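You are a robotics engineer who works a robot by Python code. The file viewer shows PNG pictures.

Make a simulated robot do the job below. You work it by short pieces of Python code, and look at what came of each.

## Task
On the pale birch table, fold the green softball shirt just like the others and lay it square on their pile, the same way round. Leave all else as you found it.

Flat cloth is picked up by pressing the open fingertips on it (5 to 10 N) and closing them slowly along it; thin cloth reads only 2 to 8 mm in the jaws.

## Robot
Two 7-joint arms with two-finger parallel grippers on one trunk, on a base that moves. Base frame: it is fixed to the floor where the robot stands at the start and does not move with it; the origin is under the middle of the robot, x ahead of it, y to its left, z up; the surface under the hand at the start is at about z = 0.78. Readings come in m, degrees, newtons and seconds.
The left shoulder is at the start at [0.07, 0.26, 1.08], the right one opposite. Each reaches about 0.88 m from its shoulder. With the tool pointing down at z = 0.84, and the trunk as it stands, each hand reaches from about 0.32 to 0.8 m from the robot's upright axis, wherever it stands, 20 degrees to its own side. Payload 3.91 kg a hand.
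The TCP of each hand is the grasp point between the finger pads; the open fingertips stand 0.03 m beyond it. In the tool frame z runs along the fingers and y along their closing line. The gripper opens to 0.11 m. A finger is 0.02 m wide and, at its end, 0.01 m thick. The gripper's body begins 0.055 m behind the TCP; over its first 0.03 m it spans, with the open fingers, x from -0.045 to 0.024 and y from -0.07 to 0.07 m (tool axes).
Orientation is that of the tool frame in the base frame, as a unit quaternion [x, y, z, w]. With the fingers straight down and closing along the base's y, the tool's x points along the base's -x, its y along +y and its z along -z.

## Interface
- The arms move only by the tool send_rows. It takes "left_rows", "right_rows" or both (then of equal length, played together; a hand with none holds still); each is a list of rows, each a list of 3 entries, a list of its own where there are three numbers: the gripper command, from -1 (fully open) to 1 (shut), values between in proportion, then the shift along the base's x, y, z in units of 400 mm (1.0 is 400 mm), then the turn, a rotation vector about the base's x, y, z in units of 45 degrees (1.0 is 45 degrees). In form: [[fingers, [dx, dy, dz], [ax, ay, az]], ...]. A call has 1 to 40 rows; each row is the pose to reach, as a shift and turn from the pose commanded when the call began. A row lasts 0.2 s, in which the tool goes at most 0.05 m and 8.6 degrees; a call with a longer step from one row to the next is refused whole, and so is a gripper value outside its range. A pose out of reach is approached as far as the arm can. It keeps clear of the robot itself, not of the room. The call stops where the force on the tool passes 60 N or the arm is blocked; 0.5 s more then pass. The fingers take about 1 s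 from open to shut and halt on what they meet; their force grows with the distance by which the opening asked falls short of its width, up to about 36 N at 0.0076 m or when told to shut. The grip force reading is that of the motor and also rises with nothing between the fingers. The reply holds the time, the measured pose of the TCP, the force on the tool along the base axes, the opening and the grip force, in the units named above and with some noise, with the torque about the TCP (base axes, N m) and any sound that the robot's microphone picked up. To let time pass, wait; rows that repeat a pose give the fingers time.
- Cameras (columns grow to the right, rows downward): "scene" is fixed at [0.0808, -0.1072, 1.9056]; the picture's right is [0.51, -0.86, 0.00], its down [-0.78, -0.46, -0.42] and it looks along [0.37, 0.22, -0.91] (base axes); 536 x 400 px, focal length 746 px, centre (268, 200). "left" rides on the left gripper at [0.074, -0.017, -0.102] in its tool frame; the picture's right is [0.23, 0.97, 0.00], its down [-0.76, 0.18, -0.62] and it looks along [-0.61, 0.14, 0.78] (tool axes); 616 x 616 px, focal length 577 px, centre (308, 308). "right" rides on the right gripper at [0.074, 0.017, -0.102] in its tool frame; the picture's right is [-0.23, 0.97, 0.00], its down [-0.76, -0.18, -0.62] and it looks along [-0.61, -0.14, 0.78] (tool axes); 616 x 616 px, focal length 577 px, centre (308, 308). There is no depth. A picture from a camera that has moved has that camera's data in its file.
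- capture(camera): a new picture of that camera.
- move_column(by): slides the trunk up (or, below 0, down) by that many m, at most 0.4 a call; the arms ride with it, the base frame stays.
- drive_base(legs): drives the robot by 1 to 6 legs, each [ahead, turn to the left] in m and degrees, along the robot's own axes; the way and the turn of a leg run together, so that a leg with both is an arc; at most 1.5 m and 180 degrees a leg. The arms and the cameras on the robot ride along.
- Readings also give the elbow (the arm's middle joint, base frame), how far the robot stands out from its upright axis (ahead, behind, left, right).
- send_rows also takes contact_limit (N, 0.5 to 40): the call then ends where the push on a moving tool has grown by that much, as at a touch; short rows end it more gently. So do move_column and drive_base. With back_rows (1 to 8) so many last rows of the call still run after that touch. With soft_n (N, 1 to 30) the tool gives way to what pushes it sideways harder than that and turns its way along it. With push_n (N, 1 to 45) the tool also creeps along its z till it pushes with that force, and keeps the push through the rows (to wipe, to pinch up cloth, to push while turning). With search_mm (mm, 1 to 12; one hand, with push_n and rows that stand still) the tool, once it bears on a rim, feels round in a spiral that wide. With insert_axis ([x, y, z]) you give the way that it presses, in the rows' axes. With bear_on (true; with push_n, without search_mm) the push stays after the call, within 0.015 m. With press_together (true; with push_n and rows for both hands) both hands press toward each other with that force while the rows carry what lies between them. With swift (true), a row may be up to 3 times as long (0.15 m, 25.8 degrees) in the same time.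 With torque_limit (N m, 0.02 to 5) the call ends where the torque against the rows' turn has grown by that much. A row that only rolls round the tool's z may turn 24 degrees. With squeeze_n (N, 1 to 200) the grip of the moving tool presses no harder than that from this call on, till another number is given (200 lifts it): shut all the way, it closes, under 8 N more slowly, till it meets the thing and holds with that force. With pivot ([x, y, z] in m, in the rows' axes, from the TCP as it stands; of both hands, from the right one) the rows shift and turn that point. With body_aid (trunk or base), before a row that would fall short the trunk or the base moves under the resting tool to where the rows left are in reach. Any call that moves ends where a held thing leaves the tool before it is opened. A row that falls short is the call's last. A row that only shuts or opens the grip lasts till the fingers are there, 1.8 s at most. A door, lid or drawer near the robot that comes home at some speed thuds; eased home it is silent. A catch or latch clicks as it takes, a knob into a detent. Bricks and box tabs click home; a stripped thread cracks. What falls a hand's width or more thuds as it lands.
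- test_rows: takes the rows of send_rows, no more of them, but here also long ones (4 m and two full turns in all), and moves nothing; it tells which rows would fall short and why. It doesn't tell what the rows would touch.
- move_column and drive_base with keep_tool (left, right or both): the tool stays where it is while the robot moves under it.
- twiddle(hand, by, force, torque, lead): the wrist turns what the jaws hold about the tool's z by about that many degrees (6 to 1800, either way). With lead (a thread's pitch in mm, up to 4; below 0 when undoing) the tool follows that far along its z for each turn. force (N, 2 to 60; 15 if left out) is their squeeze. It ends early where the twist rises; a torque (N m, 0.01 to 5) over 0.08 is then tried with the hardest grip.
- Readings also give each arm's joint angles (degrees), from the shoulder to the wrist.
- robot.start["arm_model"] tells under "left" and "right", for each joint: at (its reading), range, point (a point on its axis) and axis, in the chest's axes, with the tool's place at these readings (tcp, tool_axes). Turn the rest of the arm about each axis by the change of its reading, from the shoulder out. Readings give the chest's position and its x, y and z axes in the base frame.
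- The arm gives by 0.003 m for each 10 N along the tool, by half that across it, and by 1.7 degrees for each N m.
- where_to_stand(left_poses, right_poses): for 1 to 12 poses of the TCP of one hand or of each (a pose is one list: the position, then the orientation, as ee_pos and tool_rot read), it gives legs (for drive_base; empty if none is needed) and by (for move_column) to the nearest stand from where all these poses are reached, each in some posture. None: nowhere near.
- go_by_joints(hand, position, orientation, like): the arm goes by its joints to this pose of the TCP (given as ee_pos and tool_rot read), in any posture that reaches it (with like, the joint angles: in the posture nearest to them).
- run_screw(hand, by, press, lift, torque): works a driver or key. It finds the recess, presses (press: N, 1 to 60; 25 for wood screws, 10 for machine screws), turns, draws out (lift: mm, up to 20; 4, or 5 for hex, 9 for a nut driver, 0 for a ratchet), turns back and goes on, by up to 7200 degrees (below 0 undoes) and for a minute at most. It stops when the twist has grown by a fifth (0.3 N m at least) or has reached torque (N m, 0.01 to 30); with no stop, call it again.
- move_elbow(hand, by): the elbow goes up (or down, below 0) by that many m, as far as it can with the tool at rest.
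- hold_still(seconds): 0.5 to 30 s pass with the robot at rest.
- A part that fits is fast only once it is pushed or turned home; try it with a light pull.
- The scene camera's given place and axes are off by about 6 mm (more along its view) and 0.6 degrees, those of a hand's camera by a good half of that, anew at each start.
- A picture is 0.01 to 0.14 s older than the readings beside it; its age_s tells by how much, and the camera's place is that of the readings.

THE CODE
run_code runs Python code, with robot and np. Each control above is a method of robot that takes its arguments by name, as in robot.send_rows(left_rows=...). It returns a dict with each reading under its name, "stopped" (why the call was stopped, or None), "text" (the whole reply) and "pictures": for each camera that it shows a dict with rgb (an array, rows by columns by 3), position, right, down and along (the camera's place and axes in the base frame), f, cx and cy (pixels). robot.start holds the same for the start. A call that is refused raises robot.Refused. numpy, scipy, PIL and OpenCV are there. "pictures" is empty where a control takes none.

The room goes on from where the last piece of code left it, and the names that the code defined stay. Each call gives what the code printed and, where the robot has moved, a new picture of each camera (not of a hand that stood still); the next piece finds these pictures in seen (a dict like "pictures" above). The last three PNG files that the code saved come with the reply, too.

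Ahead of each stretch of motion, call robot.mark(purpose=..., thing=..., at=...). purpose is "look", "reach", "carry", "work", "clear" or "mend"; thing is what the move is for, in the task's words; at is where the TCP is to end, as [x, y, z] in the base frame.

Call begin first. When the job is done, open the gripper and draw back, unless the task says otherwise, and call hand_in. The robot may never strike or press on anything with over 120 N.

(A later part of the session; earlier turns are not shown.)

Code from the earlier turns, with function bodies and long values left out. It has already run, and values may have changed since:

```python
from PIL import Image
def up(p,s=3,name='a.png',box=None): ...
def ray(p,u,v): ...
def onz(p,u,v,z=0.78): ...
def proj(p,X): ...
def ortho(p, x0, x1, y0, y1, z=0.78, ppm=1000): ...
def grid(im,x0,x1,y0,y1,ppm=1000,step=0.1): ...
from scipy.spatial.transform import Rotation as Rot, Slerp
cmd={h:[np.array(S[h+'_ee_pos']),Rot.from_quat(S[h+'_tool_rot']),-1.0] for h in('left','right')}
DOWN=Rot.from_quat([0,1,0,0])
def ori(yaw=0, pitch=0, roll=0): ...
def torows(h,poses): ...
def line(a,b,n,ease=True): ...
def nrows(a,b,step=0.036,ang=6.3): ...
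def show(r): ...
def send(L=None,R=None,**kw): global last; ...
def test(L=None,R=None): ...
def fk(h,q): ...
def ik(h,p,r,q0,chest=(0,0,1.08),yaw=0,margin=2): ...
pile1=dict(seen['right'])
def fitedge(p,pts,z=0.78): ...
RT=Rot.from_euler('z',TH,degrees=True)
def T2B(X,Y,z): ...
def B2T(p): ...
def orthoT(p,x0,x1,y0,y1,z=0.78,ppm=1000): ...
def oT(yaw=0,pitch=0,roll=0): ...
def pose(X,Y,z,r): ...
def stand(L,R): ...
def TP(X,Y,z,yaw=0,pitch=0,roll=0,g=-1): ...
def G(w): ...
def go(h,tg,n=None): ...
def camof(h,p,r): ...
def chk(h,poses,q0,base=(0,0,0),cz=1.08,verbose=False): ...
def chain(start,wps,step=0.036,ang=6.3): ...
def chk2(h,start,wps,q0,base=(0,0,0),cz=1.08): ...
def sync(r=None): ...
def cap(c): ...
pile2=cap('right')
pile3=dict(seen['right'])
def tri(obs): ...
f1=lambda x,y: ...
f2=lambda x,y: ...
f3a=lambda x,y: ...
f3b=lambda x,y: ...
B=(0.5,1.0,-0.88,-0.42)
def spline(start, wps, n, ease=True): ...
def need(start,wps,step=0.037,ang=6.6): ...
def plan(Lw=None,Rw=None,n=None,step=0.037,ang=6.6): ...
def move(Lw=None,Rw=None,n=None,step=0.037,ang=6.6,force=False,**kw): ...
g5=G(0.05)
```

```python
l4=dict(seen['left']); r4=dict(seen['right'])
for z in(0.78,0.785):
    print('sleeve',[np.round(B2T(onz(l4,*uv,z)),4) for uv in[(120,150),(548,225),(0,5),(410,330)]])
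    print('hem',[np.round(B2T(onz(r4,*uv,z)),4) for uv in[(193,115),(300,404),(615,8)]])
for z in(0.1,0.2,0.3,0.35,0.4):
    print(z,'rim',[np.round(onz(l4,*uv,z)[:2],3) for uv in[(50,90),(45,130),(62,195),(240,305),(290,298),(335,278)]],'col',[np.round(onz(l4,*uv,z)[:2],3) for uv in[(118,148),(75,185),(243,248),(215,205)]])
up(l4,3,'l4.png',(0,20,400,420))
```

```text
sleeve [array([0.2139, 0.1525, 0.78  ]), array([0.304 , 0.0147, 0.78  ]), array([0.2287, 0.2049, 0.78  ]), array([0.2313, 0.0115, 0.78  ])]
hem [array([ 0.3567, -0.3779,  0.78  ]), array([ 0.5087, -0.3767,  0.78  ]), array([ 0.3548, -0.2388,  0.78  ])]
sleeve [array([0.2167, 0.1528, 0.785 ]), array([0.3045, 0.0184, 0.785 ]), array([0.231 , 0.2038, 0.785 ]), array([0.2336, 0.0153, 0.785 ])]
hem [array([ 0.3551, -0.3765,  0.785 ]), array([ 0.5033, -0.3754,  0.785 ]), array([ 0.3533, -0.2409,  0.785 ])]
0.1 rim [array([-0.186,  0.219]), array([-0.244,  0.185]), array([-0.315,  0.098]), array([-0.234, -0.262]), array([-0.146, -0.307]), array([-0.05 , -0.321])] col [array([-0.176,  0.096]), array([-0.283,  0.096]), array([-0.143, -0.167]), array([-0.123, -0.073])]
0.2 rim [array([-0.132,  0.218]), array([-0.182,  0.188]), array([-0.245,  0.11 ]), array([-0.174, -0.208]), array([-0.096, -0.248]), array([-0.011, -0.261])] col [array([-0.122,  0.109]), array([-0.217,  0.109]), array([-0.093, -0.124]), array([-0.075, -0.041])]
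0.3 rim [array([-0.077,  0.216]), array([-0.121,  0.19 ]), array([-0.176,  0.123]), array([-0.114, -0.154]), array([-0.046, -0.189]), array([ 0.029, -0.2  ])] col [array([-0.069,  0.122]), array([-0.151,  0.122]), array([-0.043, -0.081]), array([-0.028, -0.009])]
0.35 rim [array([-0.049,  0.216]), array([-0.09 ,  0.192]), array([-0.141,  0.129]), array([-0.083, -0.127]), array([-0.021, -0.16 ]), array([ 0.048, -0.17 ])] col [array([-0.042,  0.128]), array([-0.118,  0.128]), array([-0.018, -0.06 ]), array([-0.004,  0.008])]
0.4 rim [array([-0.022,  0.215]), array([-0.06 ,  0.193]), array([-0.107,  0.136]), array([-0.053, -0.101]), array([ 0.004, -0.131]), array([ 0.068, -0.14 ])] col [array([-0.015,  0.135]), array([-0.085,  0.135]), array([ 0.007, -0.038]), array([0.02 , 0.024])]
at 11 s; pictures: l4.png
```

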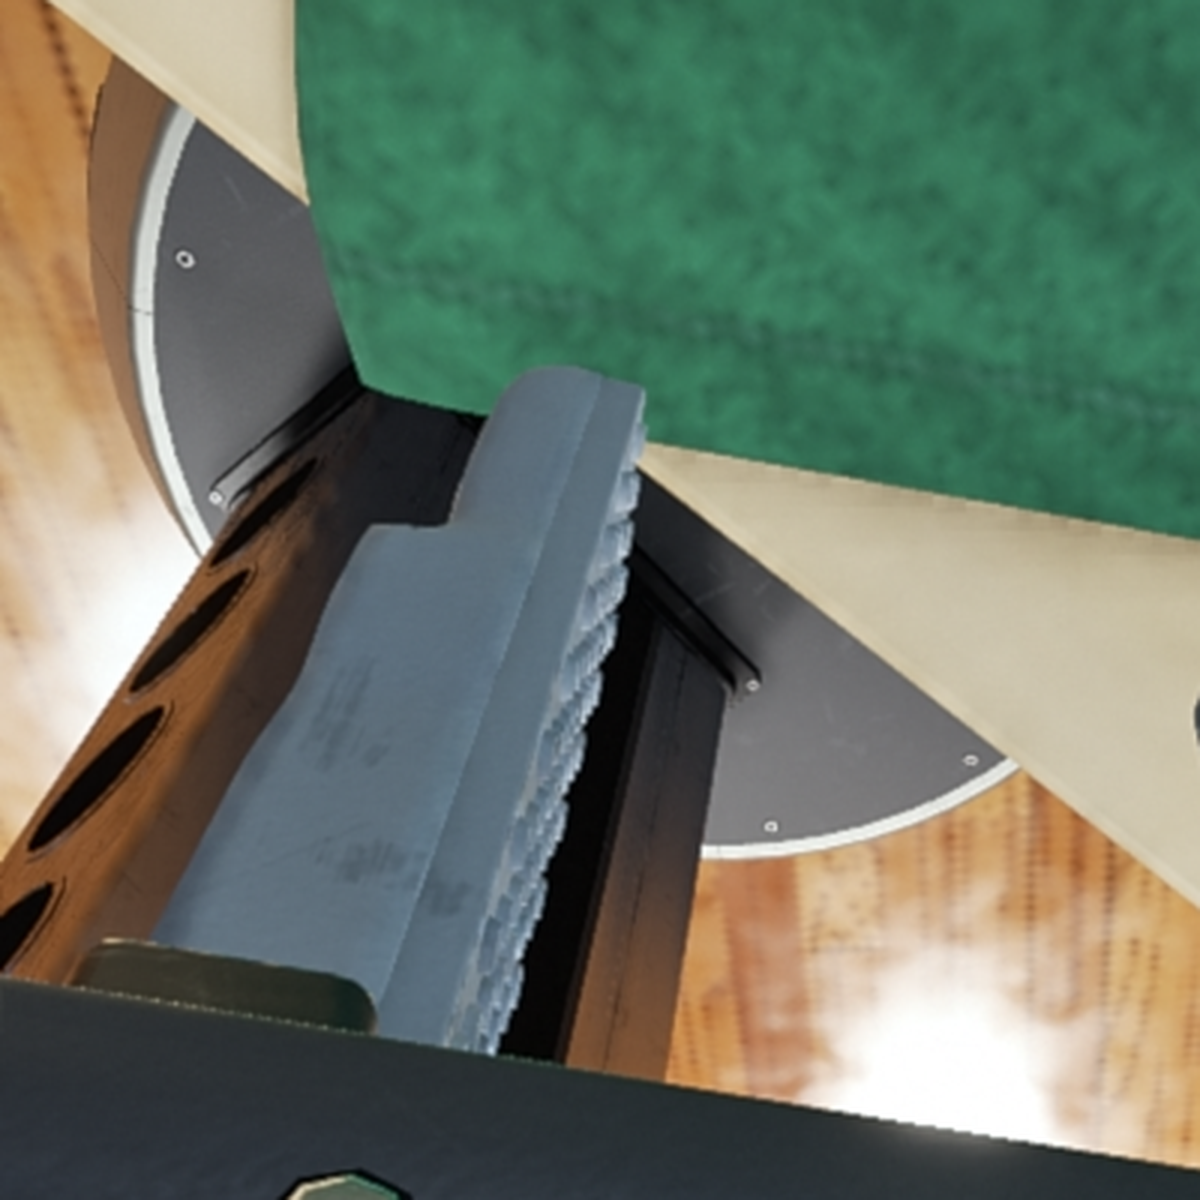

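```python
r=move([TP(0.268,0.11,0.82,-149,g=g5)],[TP(0.372,-0.338,0.82,0,g=g5)],n=4)
def still(g,n): return [[g,[0,0,0],[0,0,0]]]*n
r=robot.send_rows(left_rows=still(g5,5),right_rows=still(g5,5),push_n=7); last=r; show(r); print(r['text'])
```

```text
left [0.2481 0.1489 0.8209] [ 0.941  0.339 -0.001 -0.001] F [0.0, -0.2, 0.2] w 0.0499 gf 0.1 J [75.2, 7.6, -130.5, 132.2, -66.1, -38.6, 71.0] elb [0.431, 0.287, 1.164]
right [ 0.4177 -0.279   0.8203] [-0.074  0.997  0.001  0.   ] F [-0.2, -0.1, 0.0] w 0.0495 gf 0.1 J [82.0, 37.5, -123.1, 109.7, -55.5, -18.0, 149.9] elb [0.381, -0.47, 1.219]
stopped None t 12.7 base [0.0015, 0.0022, -0.3] chest [0.0001, -0.0005, 1.2795]
left [0.2481 0.1492 0.8122] [ 0.941  0.338 -0.001  0.   ] F [0.7, -0.1, 4.3] w 0.0499 gf 0.0 J [74.0, 8.3, -130.6, 130.6, -65.3, -39.3, 68.8] elb [0.428, 0.291, 1.156]
right [ 0.418  -0.2787  0.8123] [-0.075  0.997  0.     0.001] F [-0.5, -0.5, 8.0] w 0.0495 gf 0.0 J [80.8, 37.2, -123.0, 108.4, -54.8, -18.5, 149.0] elb [0.38, -0.468, 1.212]
stopped None t 14.0 base [0.0015, 0.0022, -0.3] chest [-0.0007, 0.0001, 1.2798]
time_s: 14.0
left_ee_pos: [0.2481, 0.1492, 0.8122]
left_tool_rot: [0.941, 0.338, -0.001, 0.0]
left_contact_force: [0.7, -0.1, 4.3]
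left_mean force: [0.11, -0.24, 0.69]
left_wrist_torque: [0.05, 0.0, -0.01]
left_gripper_width: 0.0499
left_grip_force: 0.0
left_joint angles: [74.0, 8.3, -130.6, 130.6, -65.3, -39.3, 68.8]
left_elbow: [0.428, 0.291, 1.156]
right_ee_pos: [0.418, -0.2787, 0.8123]
right_tool_rot: [-0.075, 0.997, 0.0, 0.001]
right_contact_force: [-0.5, -0.5, 8.0]
right_mean force: [-0.11, -0.13, 1.78]
right_wrist_torque: [-0.12, 0.0, -0.01]
right_gripper_width: 0.0495
right_grip_force: 0.0
right_joint angles: [80.8, 37.2, -123.0, 108.4, -54.8, -18.5, 149.0]
right_elbow: [0.38, -0.468, 1.212]
left joints allow a turn about the tool's z of: [240.0, -100.0]
right joints allow a turn about the tool's z of: [20.0, -320.0]
trunk travel left (down, up): [-0.79, 0.15]
robot x, y, heading: [0.0015, 0.0022, -0.3]
stands out: [0.51, 0.28, 0.37, 0.55]
chest position: [-0.0007, 0.0001, 1.2798]
chest axes: [[1.0, -0.0001, 0.0006], [0.0001, 1.0, -0.0001], [-0.0006, 0.0001, 1.0]]
at 14 s; pictures: scene, right, left
```

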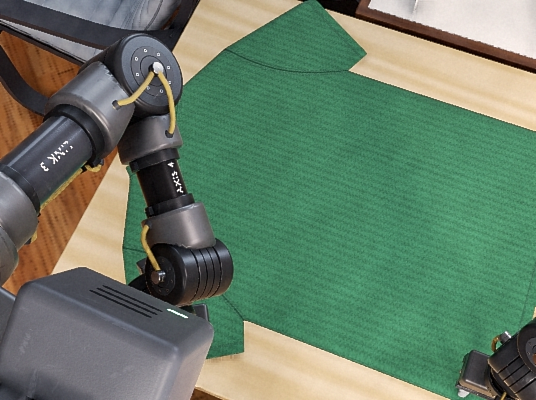

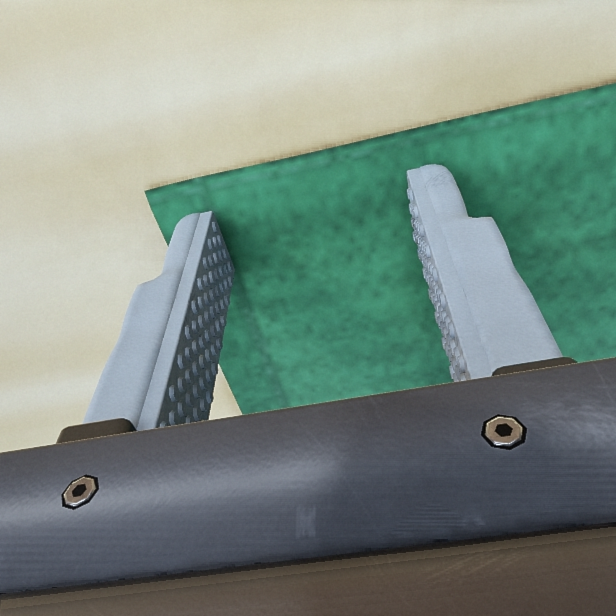

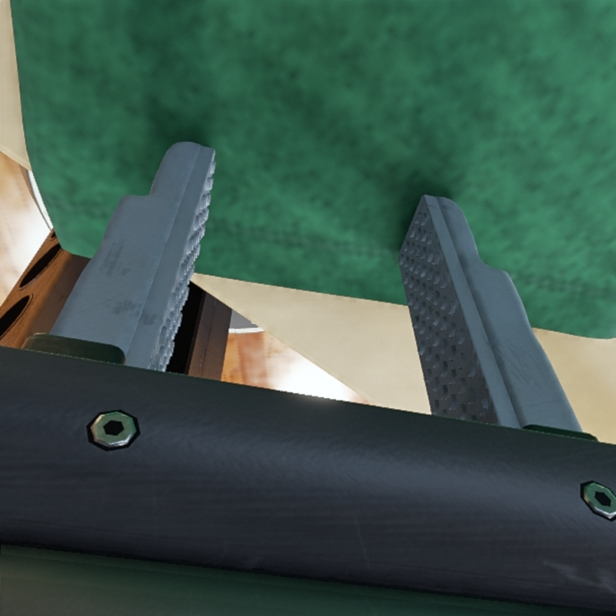

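```python
def pinchrows(w0,shiftT=(0,0,0),pre=2,n=7,post=2):
    sh=T2B(*shiftT)/0.4; rows=[[G(w0),[0,0,0],[0,0,0]]]*pre
    for i in range(1,n+1):
        t=i/n; rows.append([G(w0*(1-t)),(sh*t).tolist(),[0,0,0]])
    return rows+[rows[-1]]*post
robot.mark(purpose='work',thing='pinch the near side of the green softball shirt',at=T2B(0.268,0.11,0.812).round(3).tolist())
r=robot.send_rows(left_rows=pinchrows(0.05),right_rows=pinchrows(0.05,(0,0.02,0)),push_n=7); last=r; show(r)
```

```text
left [0.2479 0.1486 0.8121] [0.941 0.338 0.002 0.002] F [1.2, -1.4, 6.7] w 0.0035 gf 36.1 J [73.9, 8.0, -130.8, 130.8, -65.6, -39.9, 69.4] elb [0.428, 0.29, 1.155]
right [ 0.4143 -0.2596  0.8123] [-0.074  0.997  0.     0.003] F [0.2, -1.6, 6.1] w 0.004 gf 36.2 J [80.2, 34.8, -122.1, 109.3, -56.0, -19.7, 152.3] elb [0.388, -0.454, 1.208]
stopped None t 16.5 base [0.0015, 0.0022, -0.3] chest [-0.0006, -0.0004, 1.2796]
at 17 s; pictures: scene, right, left
```

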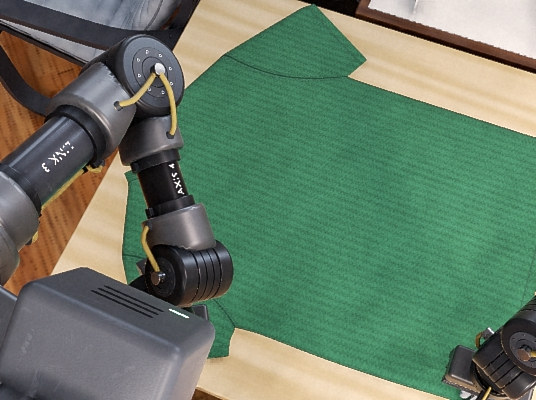

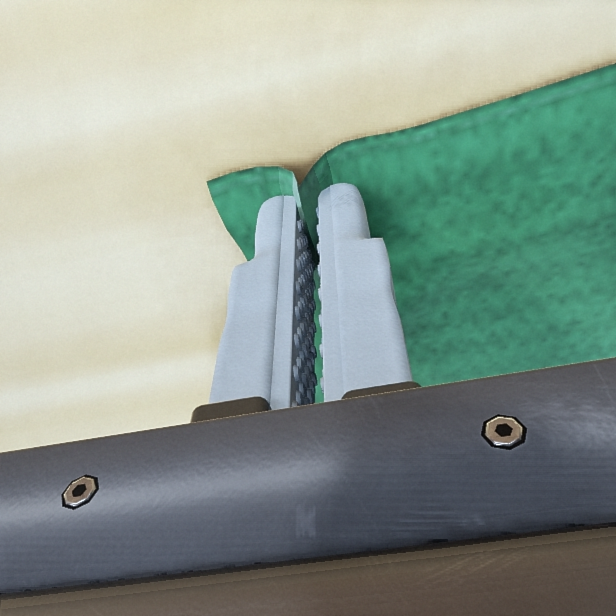

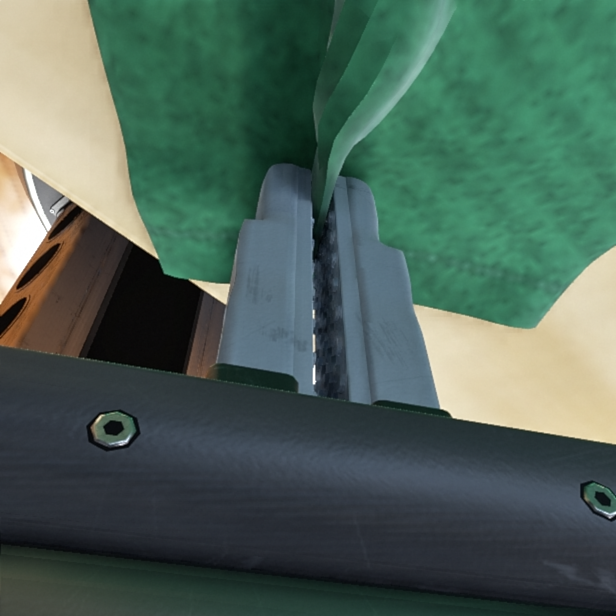

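```python
sync()
for h in('left','right'): cmd[h][2]=1.0
def sview(name='s.png',B=(0.2,1.0,-0.45,0.4),ppm=1500,z=0.783,p=None):
    p=p or seen['scene']
    Image.fromarray(grid(orthoT(p,*B,z=z,ppm=ppm),*B,ppm=ppm)).save(name)
sview()
print(B2T(cmd['left'][0]),B2T(cmd['right'][0]))
print([np.round(B2T(onz(seen['right'],*uv,0.783)),4) for uv in[(207,181),(615,65),(400,128)]])
```

```text
[0.26733366 0.10985939 0.8121    ] [ 0.37082239 -0.31863365  0.8123    ]
[array([ 0.3545, -0.3402,  0.783 ]), array([ 0.3487, -0.2444,  0.783 ]), array([ 0.352 , -0.2919,  0.783 ])]
at 17 s; pictures: s.png
```

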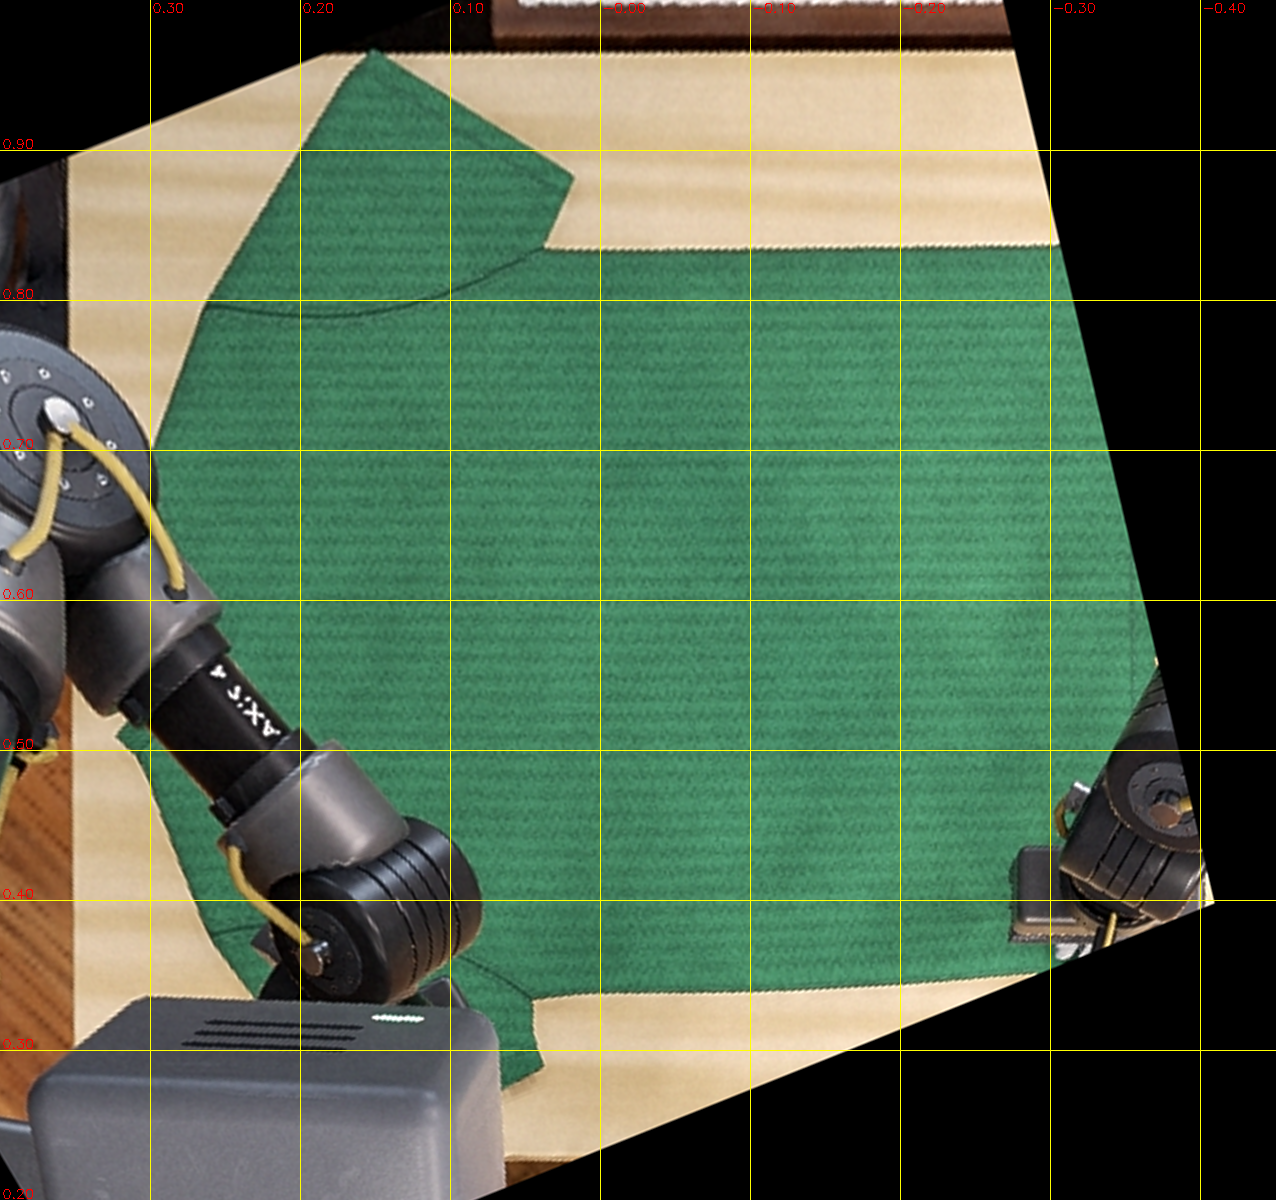

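```python
def FP(X,Y,zt,yaw=0,py=0,px=0,g=1.0):
    # fingertip at (X,Y,zt) in table axes; py: fingers lean toward +X (table), px: fingers lean toward +Y (table)
    r=RT*Rot.from_euler('y',-py,degrees=True)*Rot.from_euler('x',px,degrees=True)*Rot.from_euler('z',yaw,degrees=True)*DOWN
    return (T2B(X,Y,zt)-r.apply([0,0,0.03]),r,g)
def arc(X0,X1,Y0,Y1,h,z0,z1,yaw,p0,p1,ts):
    out=[]
    for t in ts:
        a=np.pi*t; u=(1-np.cos(a))/2
        out.append(FP(X0+(X1-X0)*u,Y0+(Y1-Y0)*u,z0+(z1-z0)*u+h*np.sin(a),yaw,p0+(p1-p0)*t))
    return out
ts=np.linspace(0,1,21)[1:]
for pend in(-10,-20,-35):
  L=arc(0.2673,0.612,0.11,0.11,0.145,0.782,0.795,-149,0,pend,ts); R=arc(0.371,0.522,-0.3186,-0.3186,0.062,0.782,0.792,0,0,pend,ts)
  for cz in(1.28,1.18,1.1):
    a=chk('left',L[:10],last['left_joint angles'],cz=1.28); b=chk('left',L[9:],a[3],cz=cz)
    c=chk('right',R[:10],last['right_joint angles'],cz=1.28); d=chk('right',R[9:],c[3],cz=cz)
    print(pend,cz,a[0],b[:3],c[0],d[:3])
```

```text
-10 1.28 0.0 (np.float64(0.0), [84, 7, -133, 53, -63, 2, 3], [101, 24, -119, 119, -54, 28, 42]) 0.0 (np.float64(0.0), [82, 14, -125, 60, -64, 0, 131], [89, 29, -119, 97, -62, 17, 148])
-10 1.18 0.0 (np.float64(0.0), [96, 12, -130, 66, -67, 15, 6], [113, 26, -113, 124, -60, 29, 46]) 0.0 (np.float64(0.0), [93, 19, -121, 73, -71, 8, 136], [100, 32, -115, 105, -69, 19, 153])
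-10 1.1 0.0 (np.float64(0.0), [104, 13, -128, 72, -72, 27, 7], [123, 27, -109, 123, -65, 33, 45]) 0.0 (np.float64(0.0), [102, 20, -119, 78, -77, 16, 137], [109, 33, -112, 108, -74, 23, 155])
-20 1.28 0.0 (np.float64(5.4), [77, -3, -145, 27, -63, 9, -9], [100, 24, -119, 115, -56, 54, 38]) 0.0 (np.float64(0.0), [79, 1, -141, 36, -68, 7, 123], [89, 27, -120, 91, -65, 43, 146])
-20 1.18 0.0 (np.float64(0.0), [93, 3, -142, 48, -68, 21, -2], [112, 26, -113, 120, -61, 52, 42]) 0.0 (np.float64(0.0), [92, 9, -130, 54, -75, 14, 124], [100, 29, -116, 100, -73, 36, 150])
-20 1.1 0.0 (np.float64(0.0), [102, 5, -140, 55, -73, 32, -3], [121, 27, -109, 119, -67, 54, 41]) 0.0 (np.float64(0.0), [100, 11, -128, 61, -81, 22, 124], [109, 30, -113, 102, -79, 39, 151])
-35 1.28 0.0 (np.float64(44.6), [78, -1, -145, 31, -70, 18, -14], [99, 24, -119, 108, -63, 61, 32]) 0.0 (np.float64(39.2), [77, -2, -145, 31, -76, 17, 113], [89, 22, -121, 82, -69, 52, 140])
-35 1.18 0.0 (np.float64(32.7), [89, -1, -145, 39, -78, 29, -18], [111, 26, -114, 113, -66, 66, 36]) 0.0 (np.float64(26.3), [88, -1, -145, 40, -82, 23, 112], [99, 25, -118, 91, -76, 56, 144])
-35 1.1 0.0 (np.float64(30.1), [98, 0, -145, 45, -82, 39, -19], [120, 26, -111, 113, -72, 70, 35]) 0.0 (np.float64(24.1), [99, 1, -145, 51, -82, 30, 115], [108, 26, -116, 94, -82, 59, 144])
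at 17 s; pictures: none, as the robot has not moved
```

```python
ts=np.linspace(0,1,19)[1:]
LA=arc(0.2673,0.612,0.11,0.11,0.145,0.782,0.795,-149,0,-15,ts); RA=arc(0.371,0.522,-0.3186,-0.3186,0.062,0.782,0.792,0,0,-15,ts)
t=test(LA[:11],RA[:11]); print(t)
robot.mark(purpose='work',thing='fold the near side of the green softball shirt',at=LA[-1][0].round(3).tolist())
if t.startswith('every'):
    r=send(LA[:11],RA[:11]); show(r); sview()
```

```text
every row is in reach
left [0.4814 0.1847 0.9538] [ 0.938  0.337 -0.078 -0.017] F [-0.1, -0.4, -0.3] w 0.0035 gf 35.8 J [99.9, 22.4, -120.4, 102.1, -62.9, 12.8, 27.5] elb [0.427, 0.38, 1.325]
right [ 0.52   -0.2427  0.8751] [-0.074  0.994 -0.004 -0.081] F [0.1, -0.1, -0.3] w 0.004 gf 36.3 J [88.9, 24.2, -120.0, 84.9, -65.1, 9.1, 142.4] elb [0.426, -0.391, 1.257]
stopped None t 20.8 base [0.0015, 0.0022, -0.3] chest [0.0005, -0.0002, 1.2788]
at 21 s; pictures: scene, right, left, s.png
```

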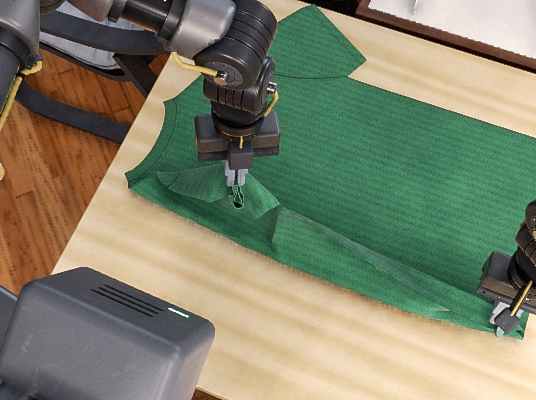

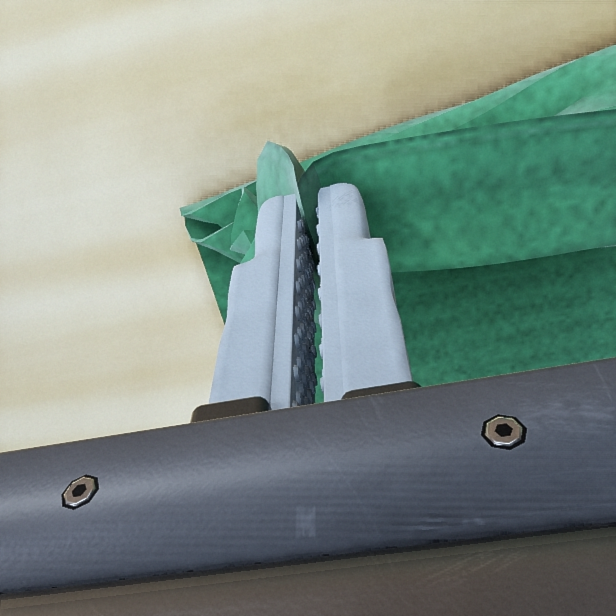

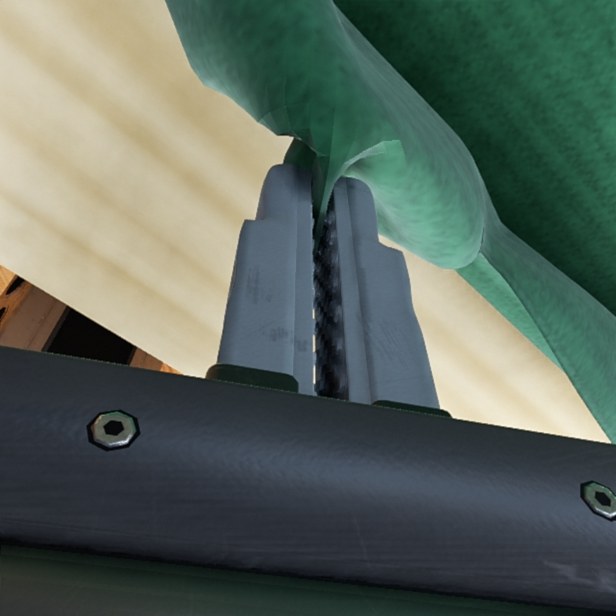

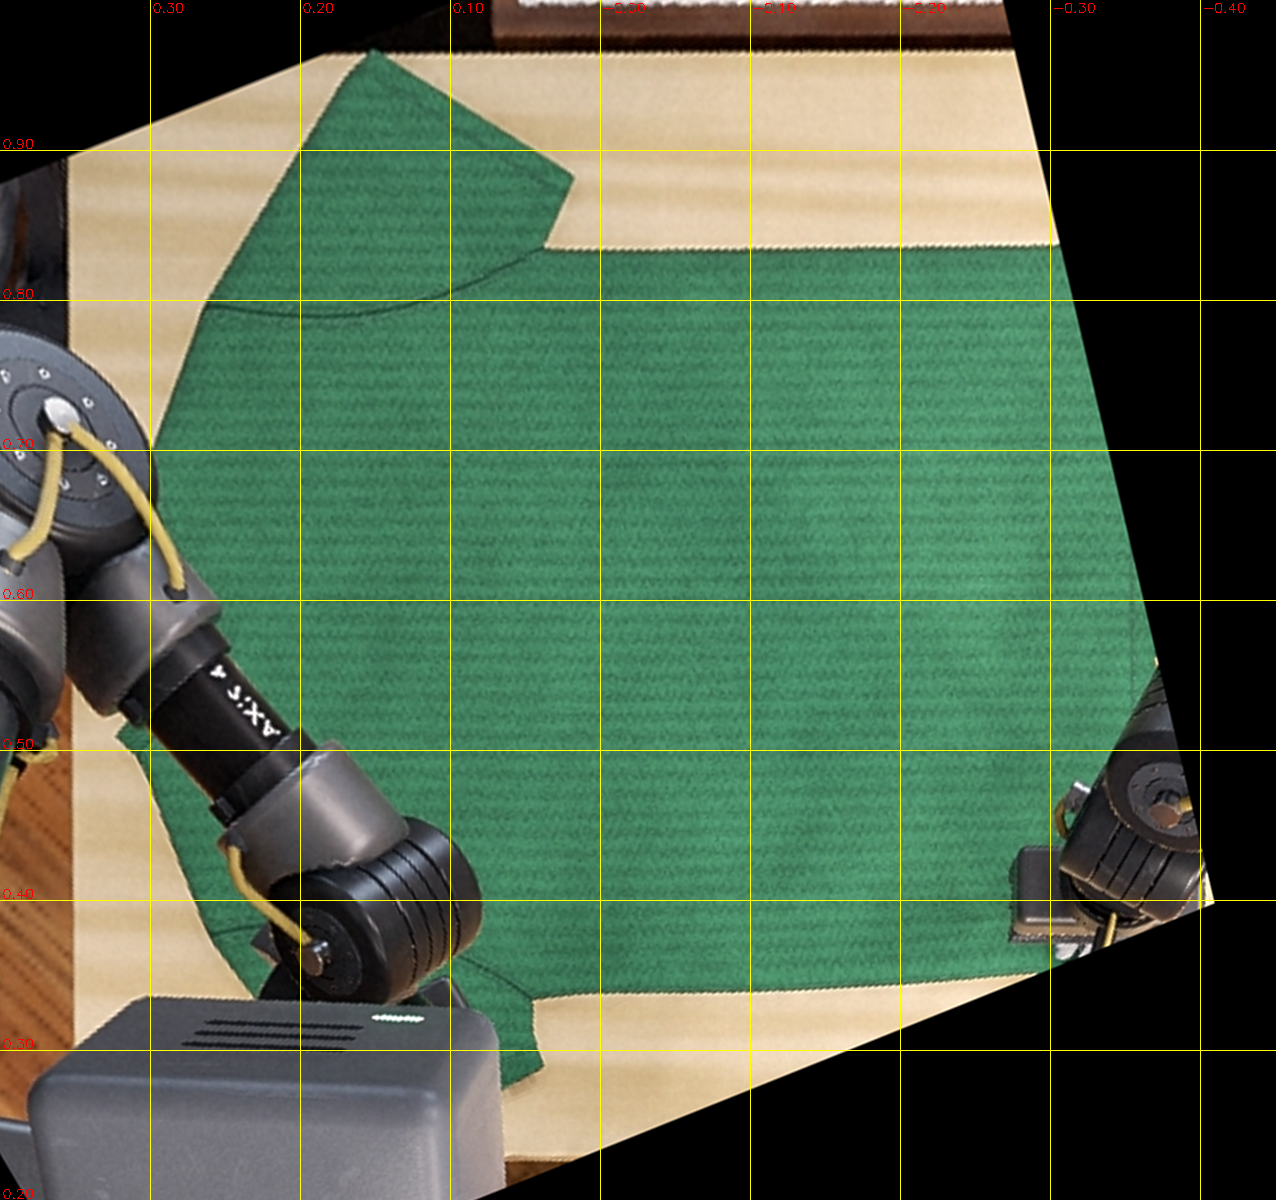

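```python
def sview(name='s.png',B=(0.2,1.0,-0.45,0.4),ppm=1500,z=0.783,p=None):
    p=p or cap('scene')
    Image.fromarray(grid(orthoT(p,*B,z=z,ppm=ppm),*B,ppm=ppm)).save(name); return p
p=sview(); up(p,3.6,'sz.png',(100,120,536,360))
```

```text
at 21 s; pictures: s.png, sz.png
```

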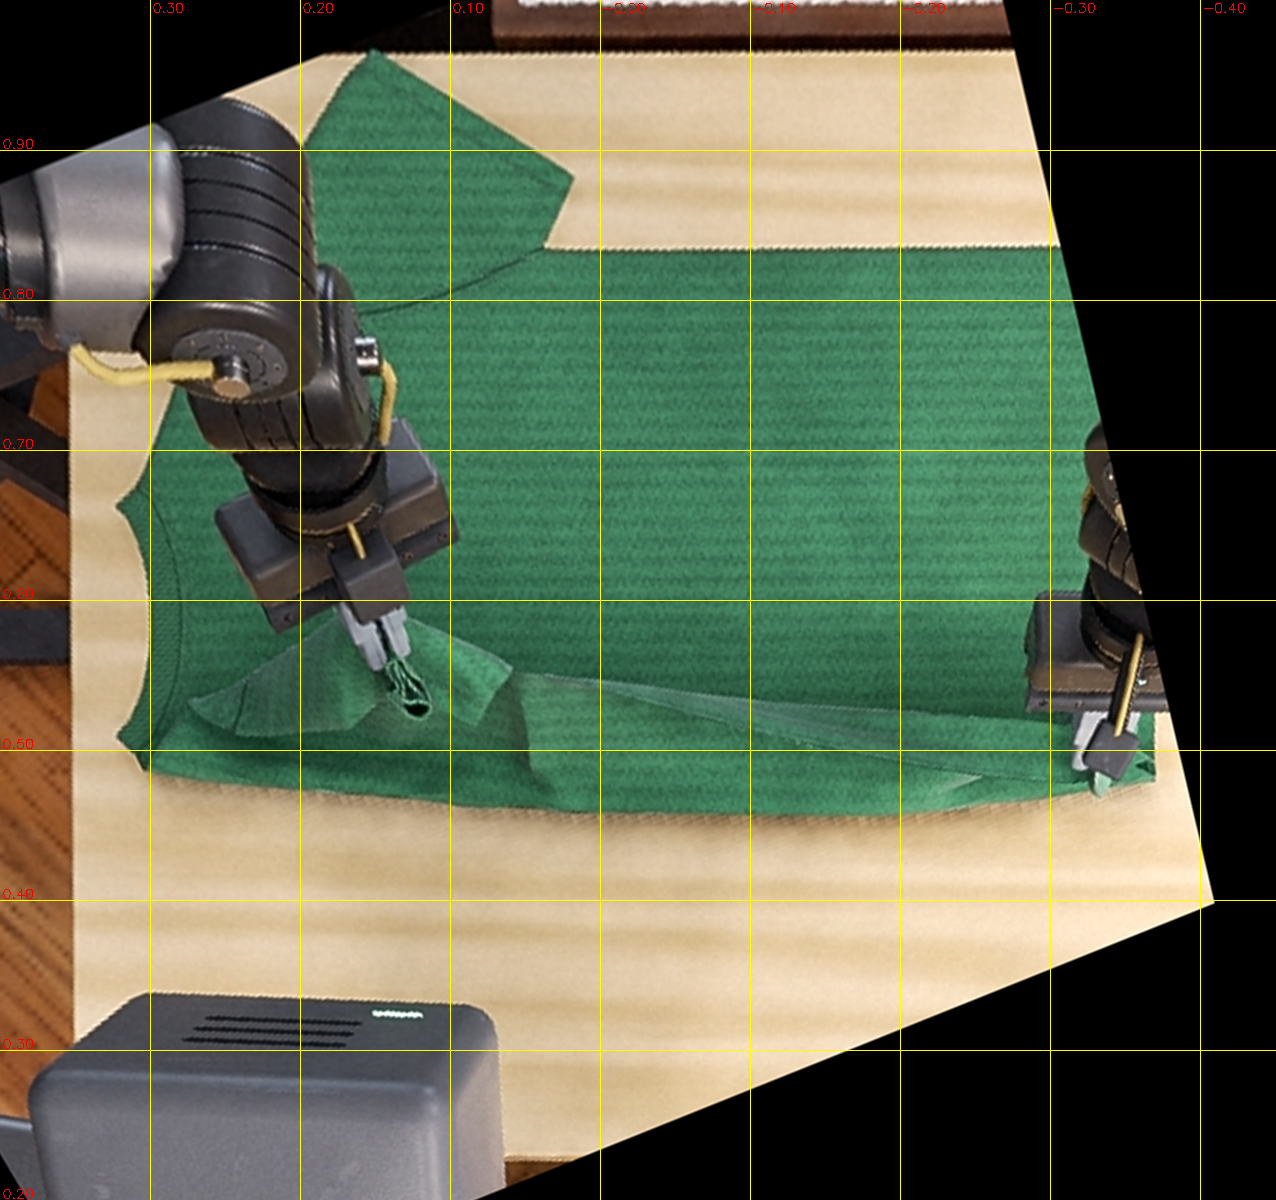

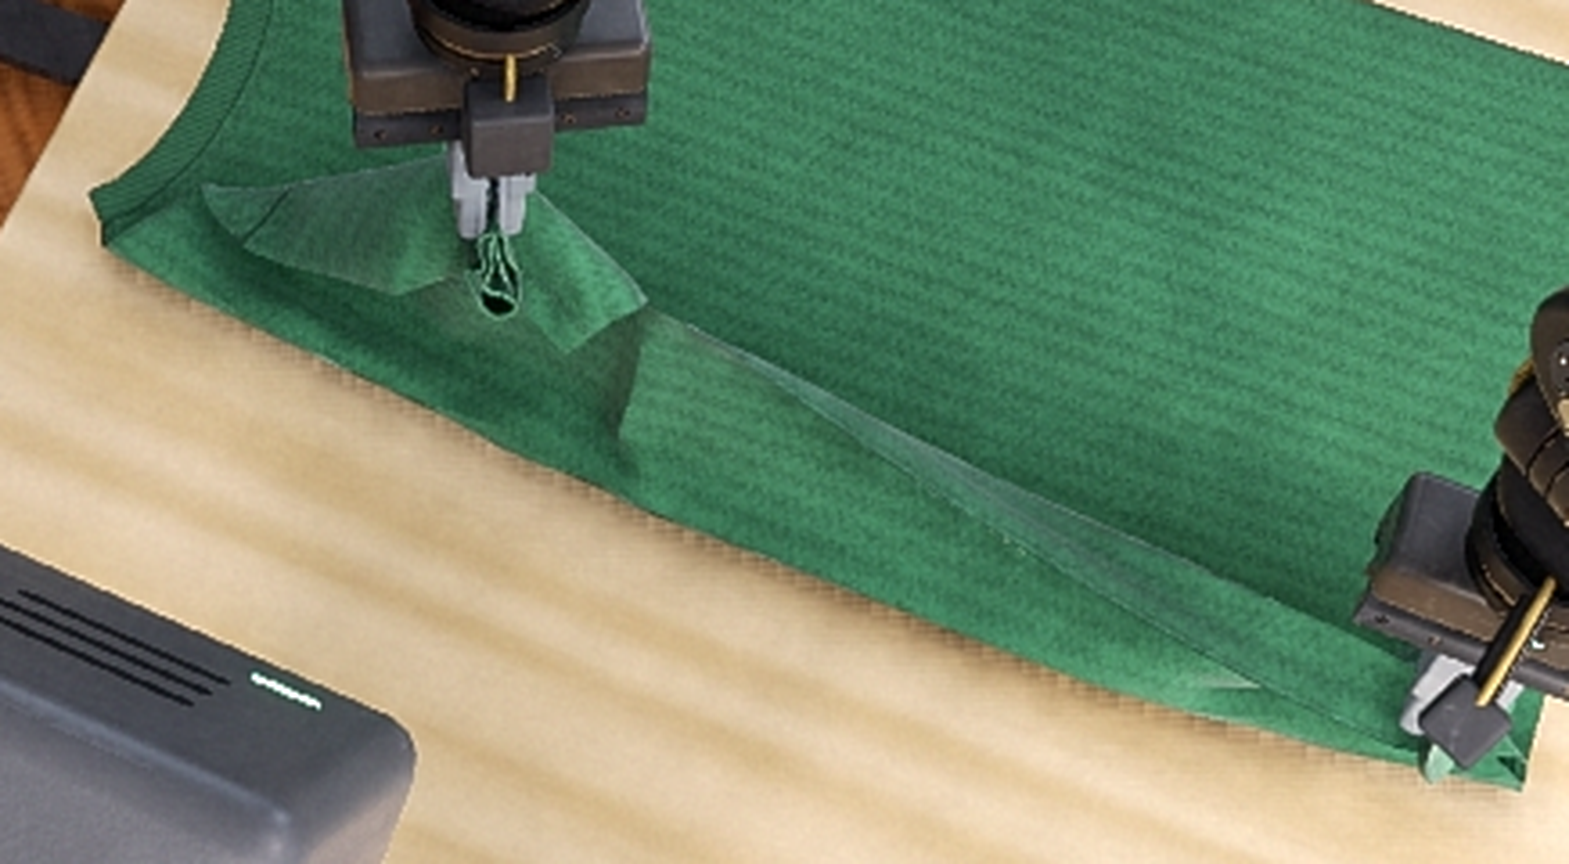

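```python
def tip(h,r=None):
    r=r or last; return np.round(B2T(np.array(r[h+'_ee_pos'])+Rot.from_quat(r[h+'_tool_rot']).apply([0,0,0.03])),4)
print(tip('left'),tip('right'))
r=move([FP(0.555,0.11,0.872,-149,-14),FP(0.588,0.11,0.805,-149,-18)],[FP(0.492,-0.3186,0.825,0,-16),FP(0.503,-0.3186,0.80,0,-22)],n=8)
p=sview(); up(p,3.6,'sz.png',(100,120,536,360))
```

```text
[0.4988 0.1107 0.9242] [ 0.473  -0.3176  0.8455]
left [0.5739 0.1984 0.8308] [ 0.93   0.334 -0.154 -0.033] F [0.1, -0.4, 0.9] w 0.0035 gf 36.2 J [81.1, 4.5, -130.4, 43.9, -65.0, 36.0, -6.6] elb [0.441, 0.266, 1.201]
right [ 0.5567 -0.2373  0.8259] [-0.075  0.978 -0.014 -0.195] F [0.1, -0.1, 0.1] w 0.004 gf 36.1 J [79.9, 3.5, -135.7, 40.3, -70.2, 39.0, 120.5] elb [0.439, -0.261, 1.191]
stopped None t 23.5 base [0.0015, 0.0022, -0.3] chest [0.0001, 0.0001, 1.2794]
at 24 s; pictures: scene, right, left, s.png, sz.png
```

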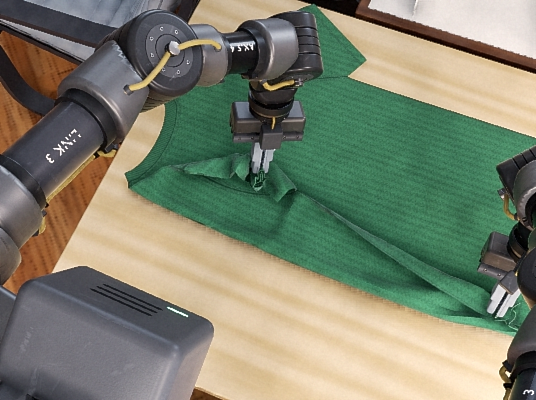

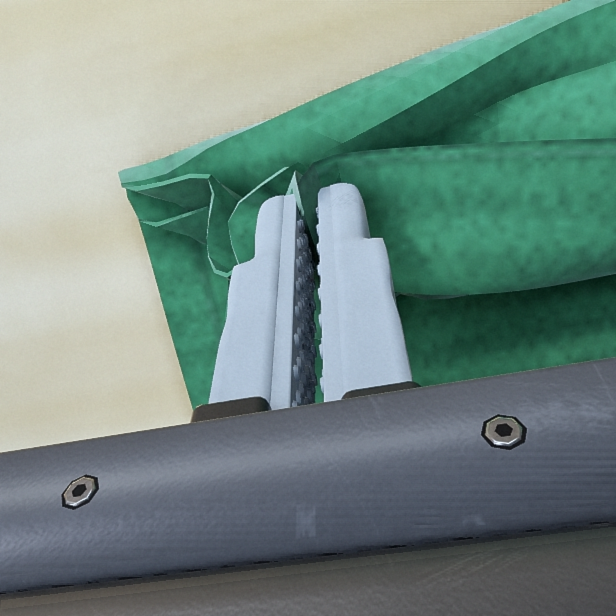

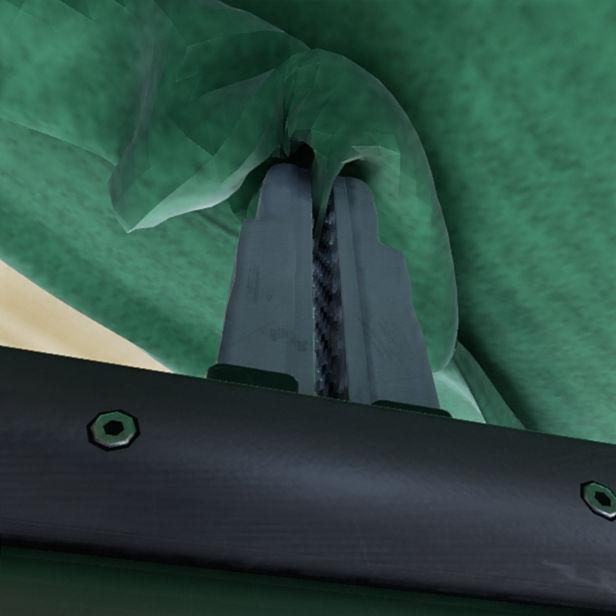

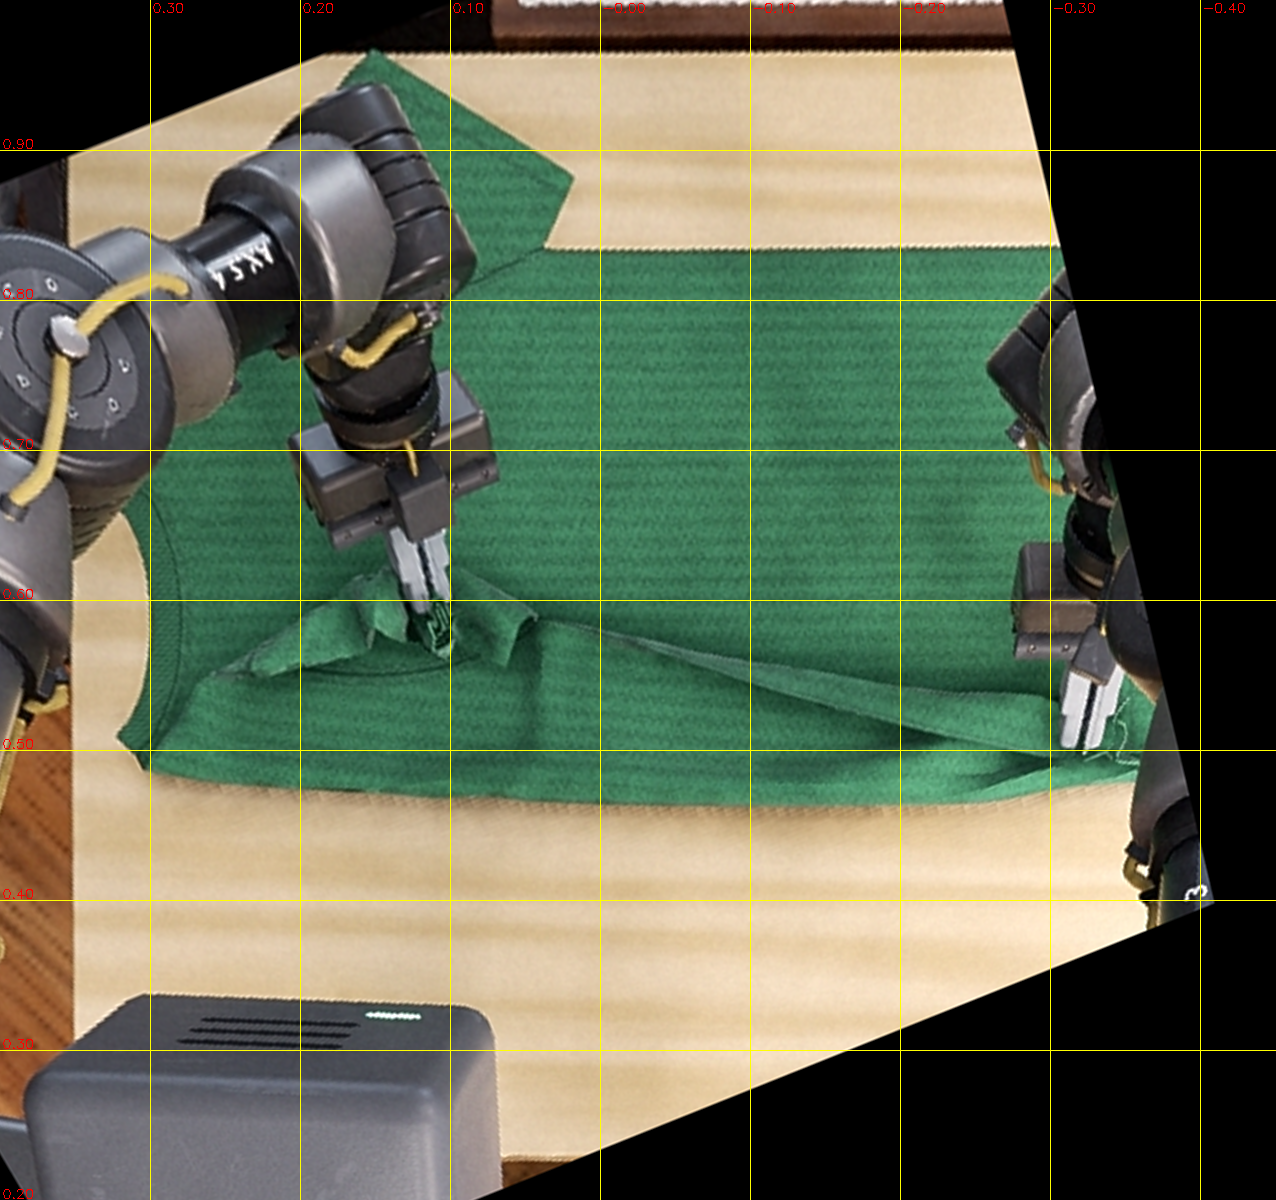

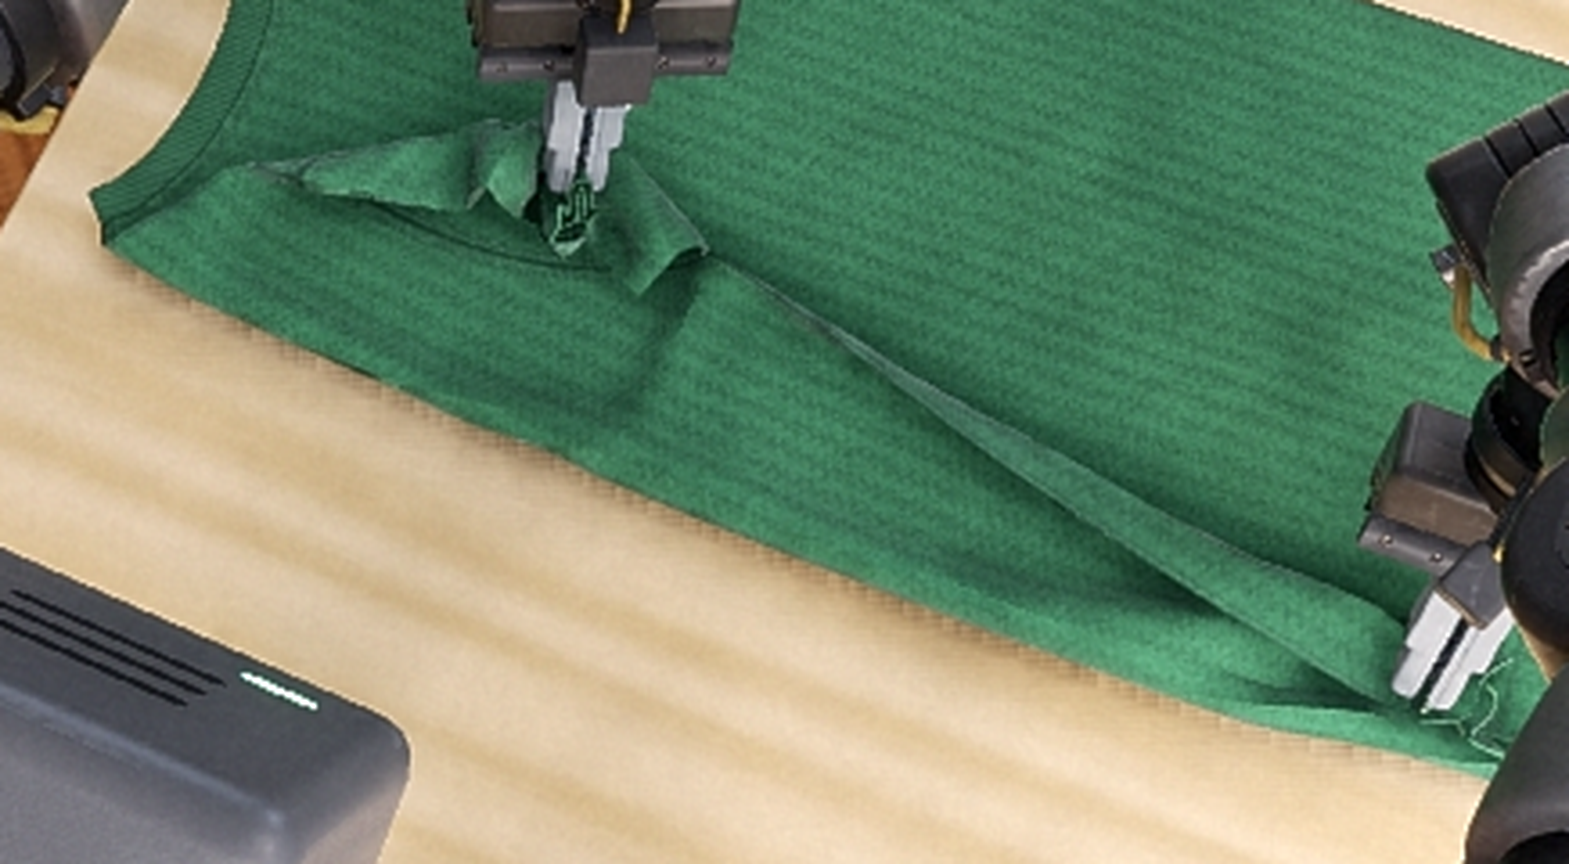

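```python
for bx in(0.0,0.1,0.15,0.2):
  for cz in(1.28,1.18,1.1):
    s=''
    for h,X,Y,yaw in(('left',0.60,0.11,-149),('right',0.52,-0.3186,0)):
        q=np.array(last[h+'_joint angles']); best=None
        for py in range(-10,-80,-5):
            p,r_,g=FP(X,Y,0.80,yaw,py); q,e,a=ik(h,p,r_,q,(bx,0,cz),0)
            if e<1.5 and a<1: best=(py,np.round(q).astype(int).tolist())
        s+=' %s %s'%(h,best)
    print(bx,cz,s)
```

```text
0.0 1.28  left (-20, [80, -1, -144, 35, -58, 51, -4]) right (-20, [81, 3, -140, 41, -64, 41, 125])
0.0 1.18  left (-25, [89, -2, -145, 36, -72, 61, -15]) right (-25, [92, 2, -144, 47, -73, 52, 121])
0.0 1.1  left (-25, [100, 1, -144, 49, -73, 62, -11]) right (-25, [101, 4, -141, 53, -80, 53, 119])
0.1 1.28  left (-35, [81, 6, -137, 52, -64, 50, -4]) right (-35, [81, 5, -139, 56, -70, 43, 129])
0.1 1.18  left (-40, [92, 7, -138, 60, -71, 59, -6]) right (-40, [92, 6, -140, 64, -78, 52, 126])
0.1 1.1  left (-45, [99, 3, -145, 59, -82, 73, -18]) right (-40, [102, 8, -138, 72, -82, 56, 127])
0.15 1.28  left (-45, [79, 5, -141, 55, -64, 58, -4]) right (-45, [80, 3, -144, 57, -72, 51, 128])
0.15 1.18  left (-50, [90, 8, -141, 66, -70, 65, -5]) right (-50, [91, 4, -145, 68, -79, 59, 126])
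0.15 1.1  left (-55, [98, 5, -145, 67, -82, 77, -17]) right (-50, [101, 7, -142, 78, -82, 62, 127])
0.2 1.28  left (-55, [76, 5, -143, 56, -68, 65, -8]) right (-55, [74, 1, -145, 54, -82, 56, 120])
0.2 1.18  left (-60, [88, 8, -143, 71, -69, 71, -4]) right (-55, [89, 9, -136, 77, -82, 54, 132])
0.2 1.1  left (-65, [95, 6, -145, 74, -82, 80, -16]) right (-60, [99, 6, -144, 83, -82, 67, 129])
at 24 s; pictures: none, as the robot has not moved
```

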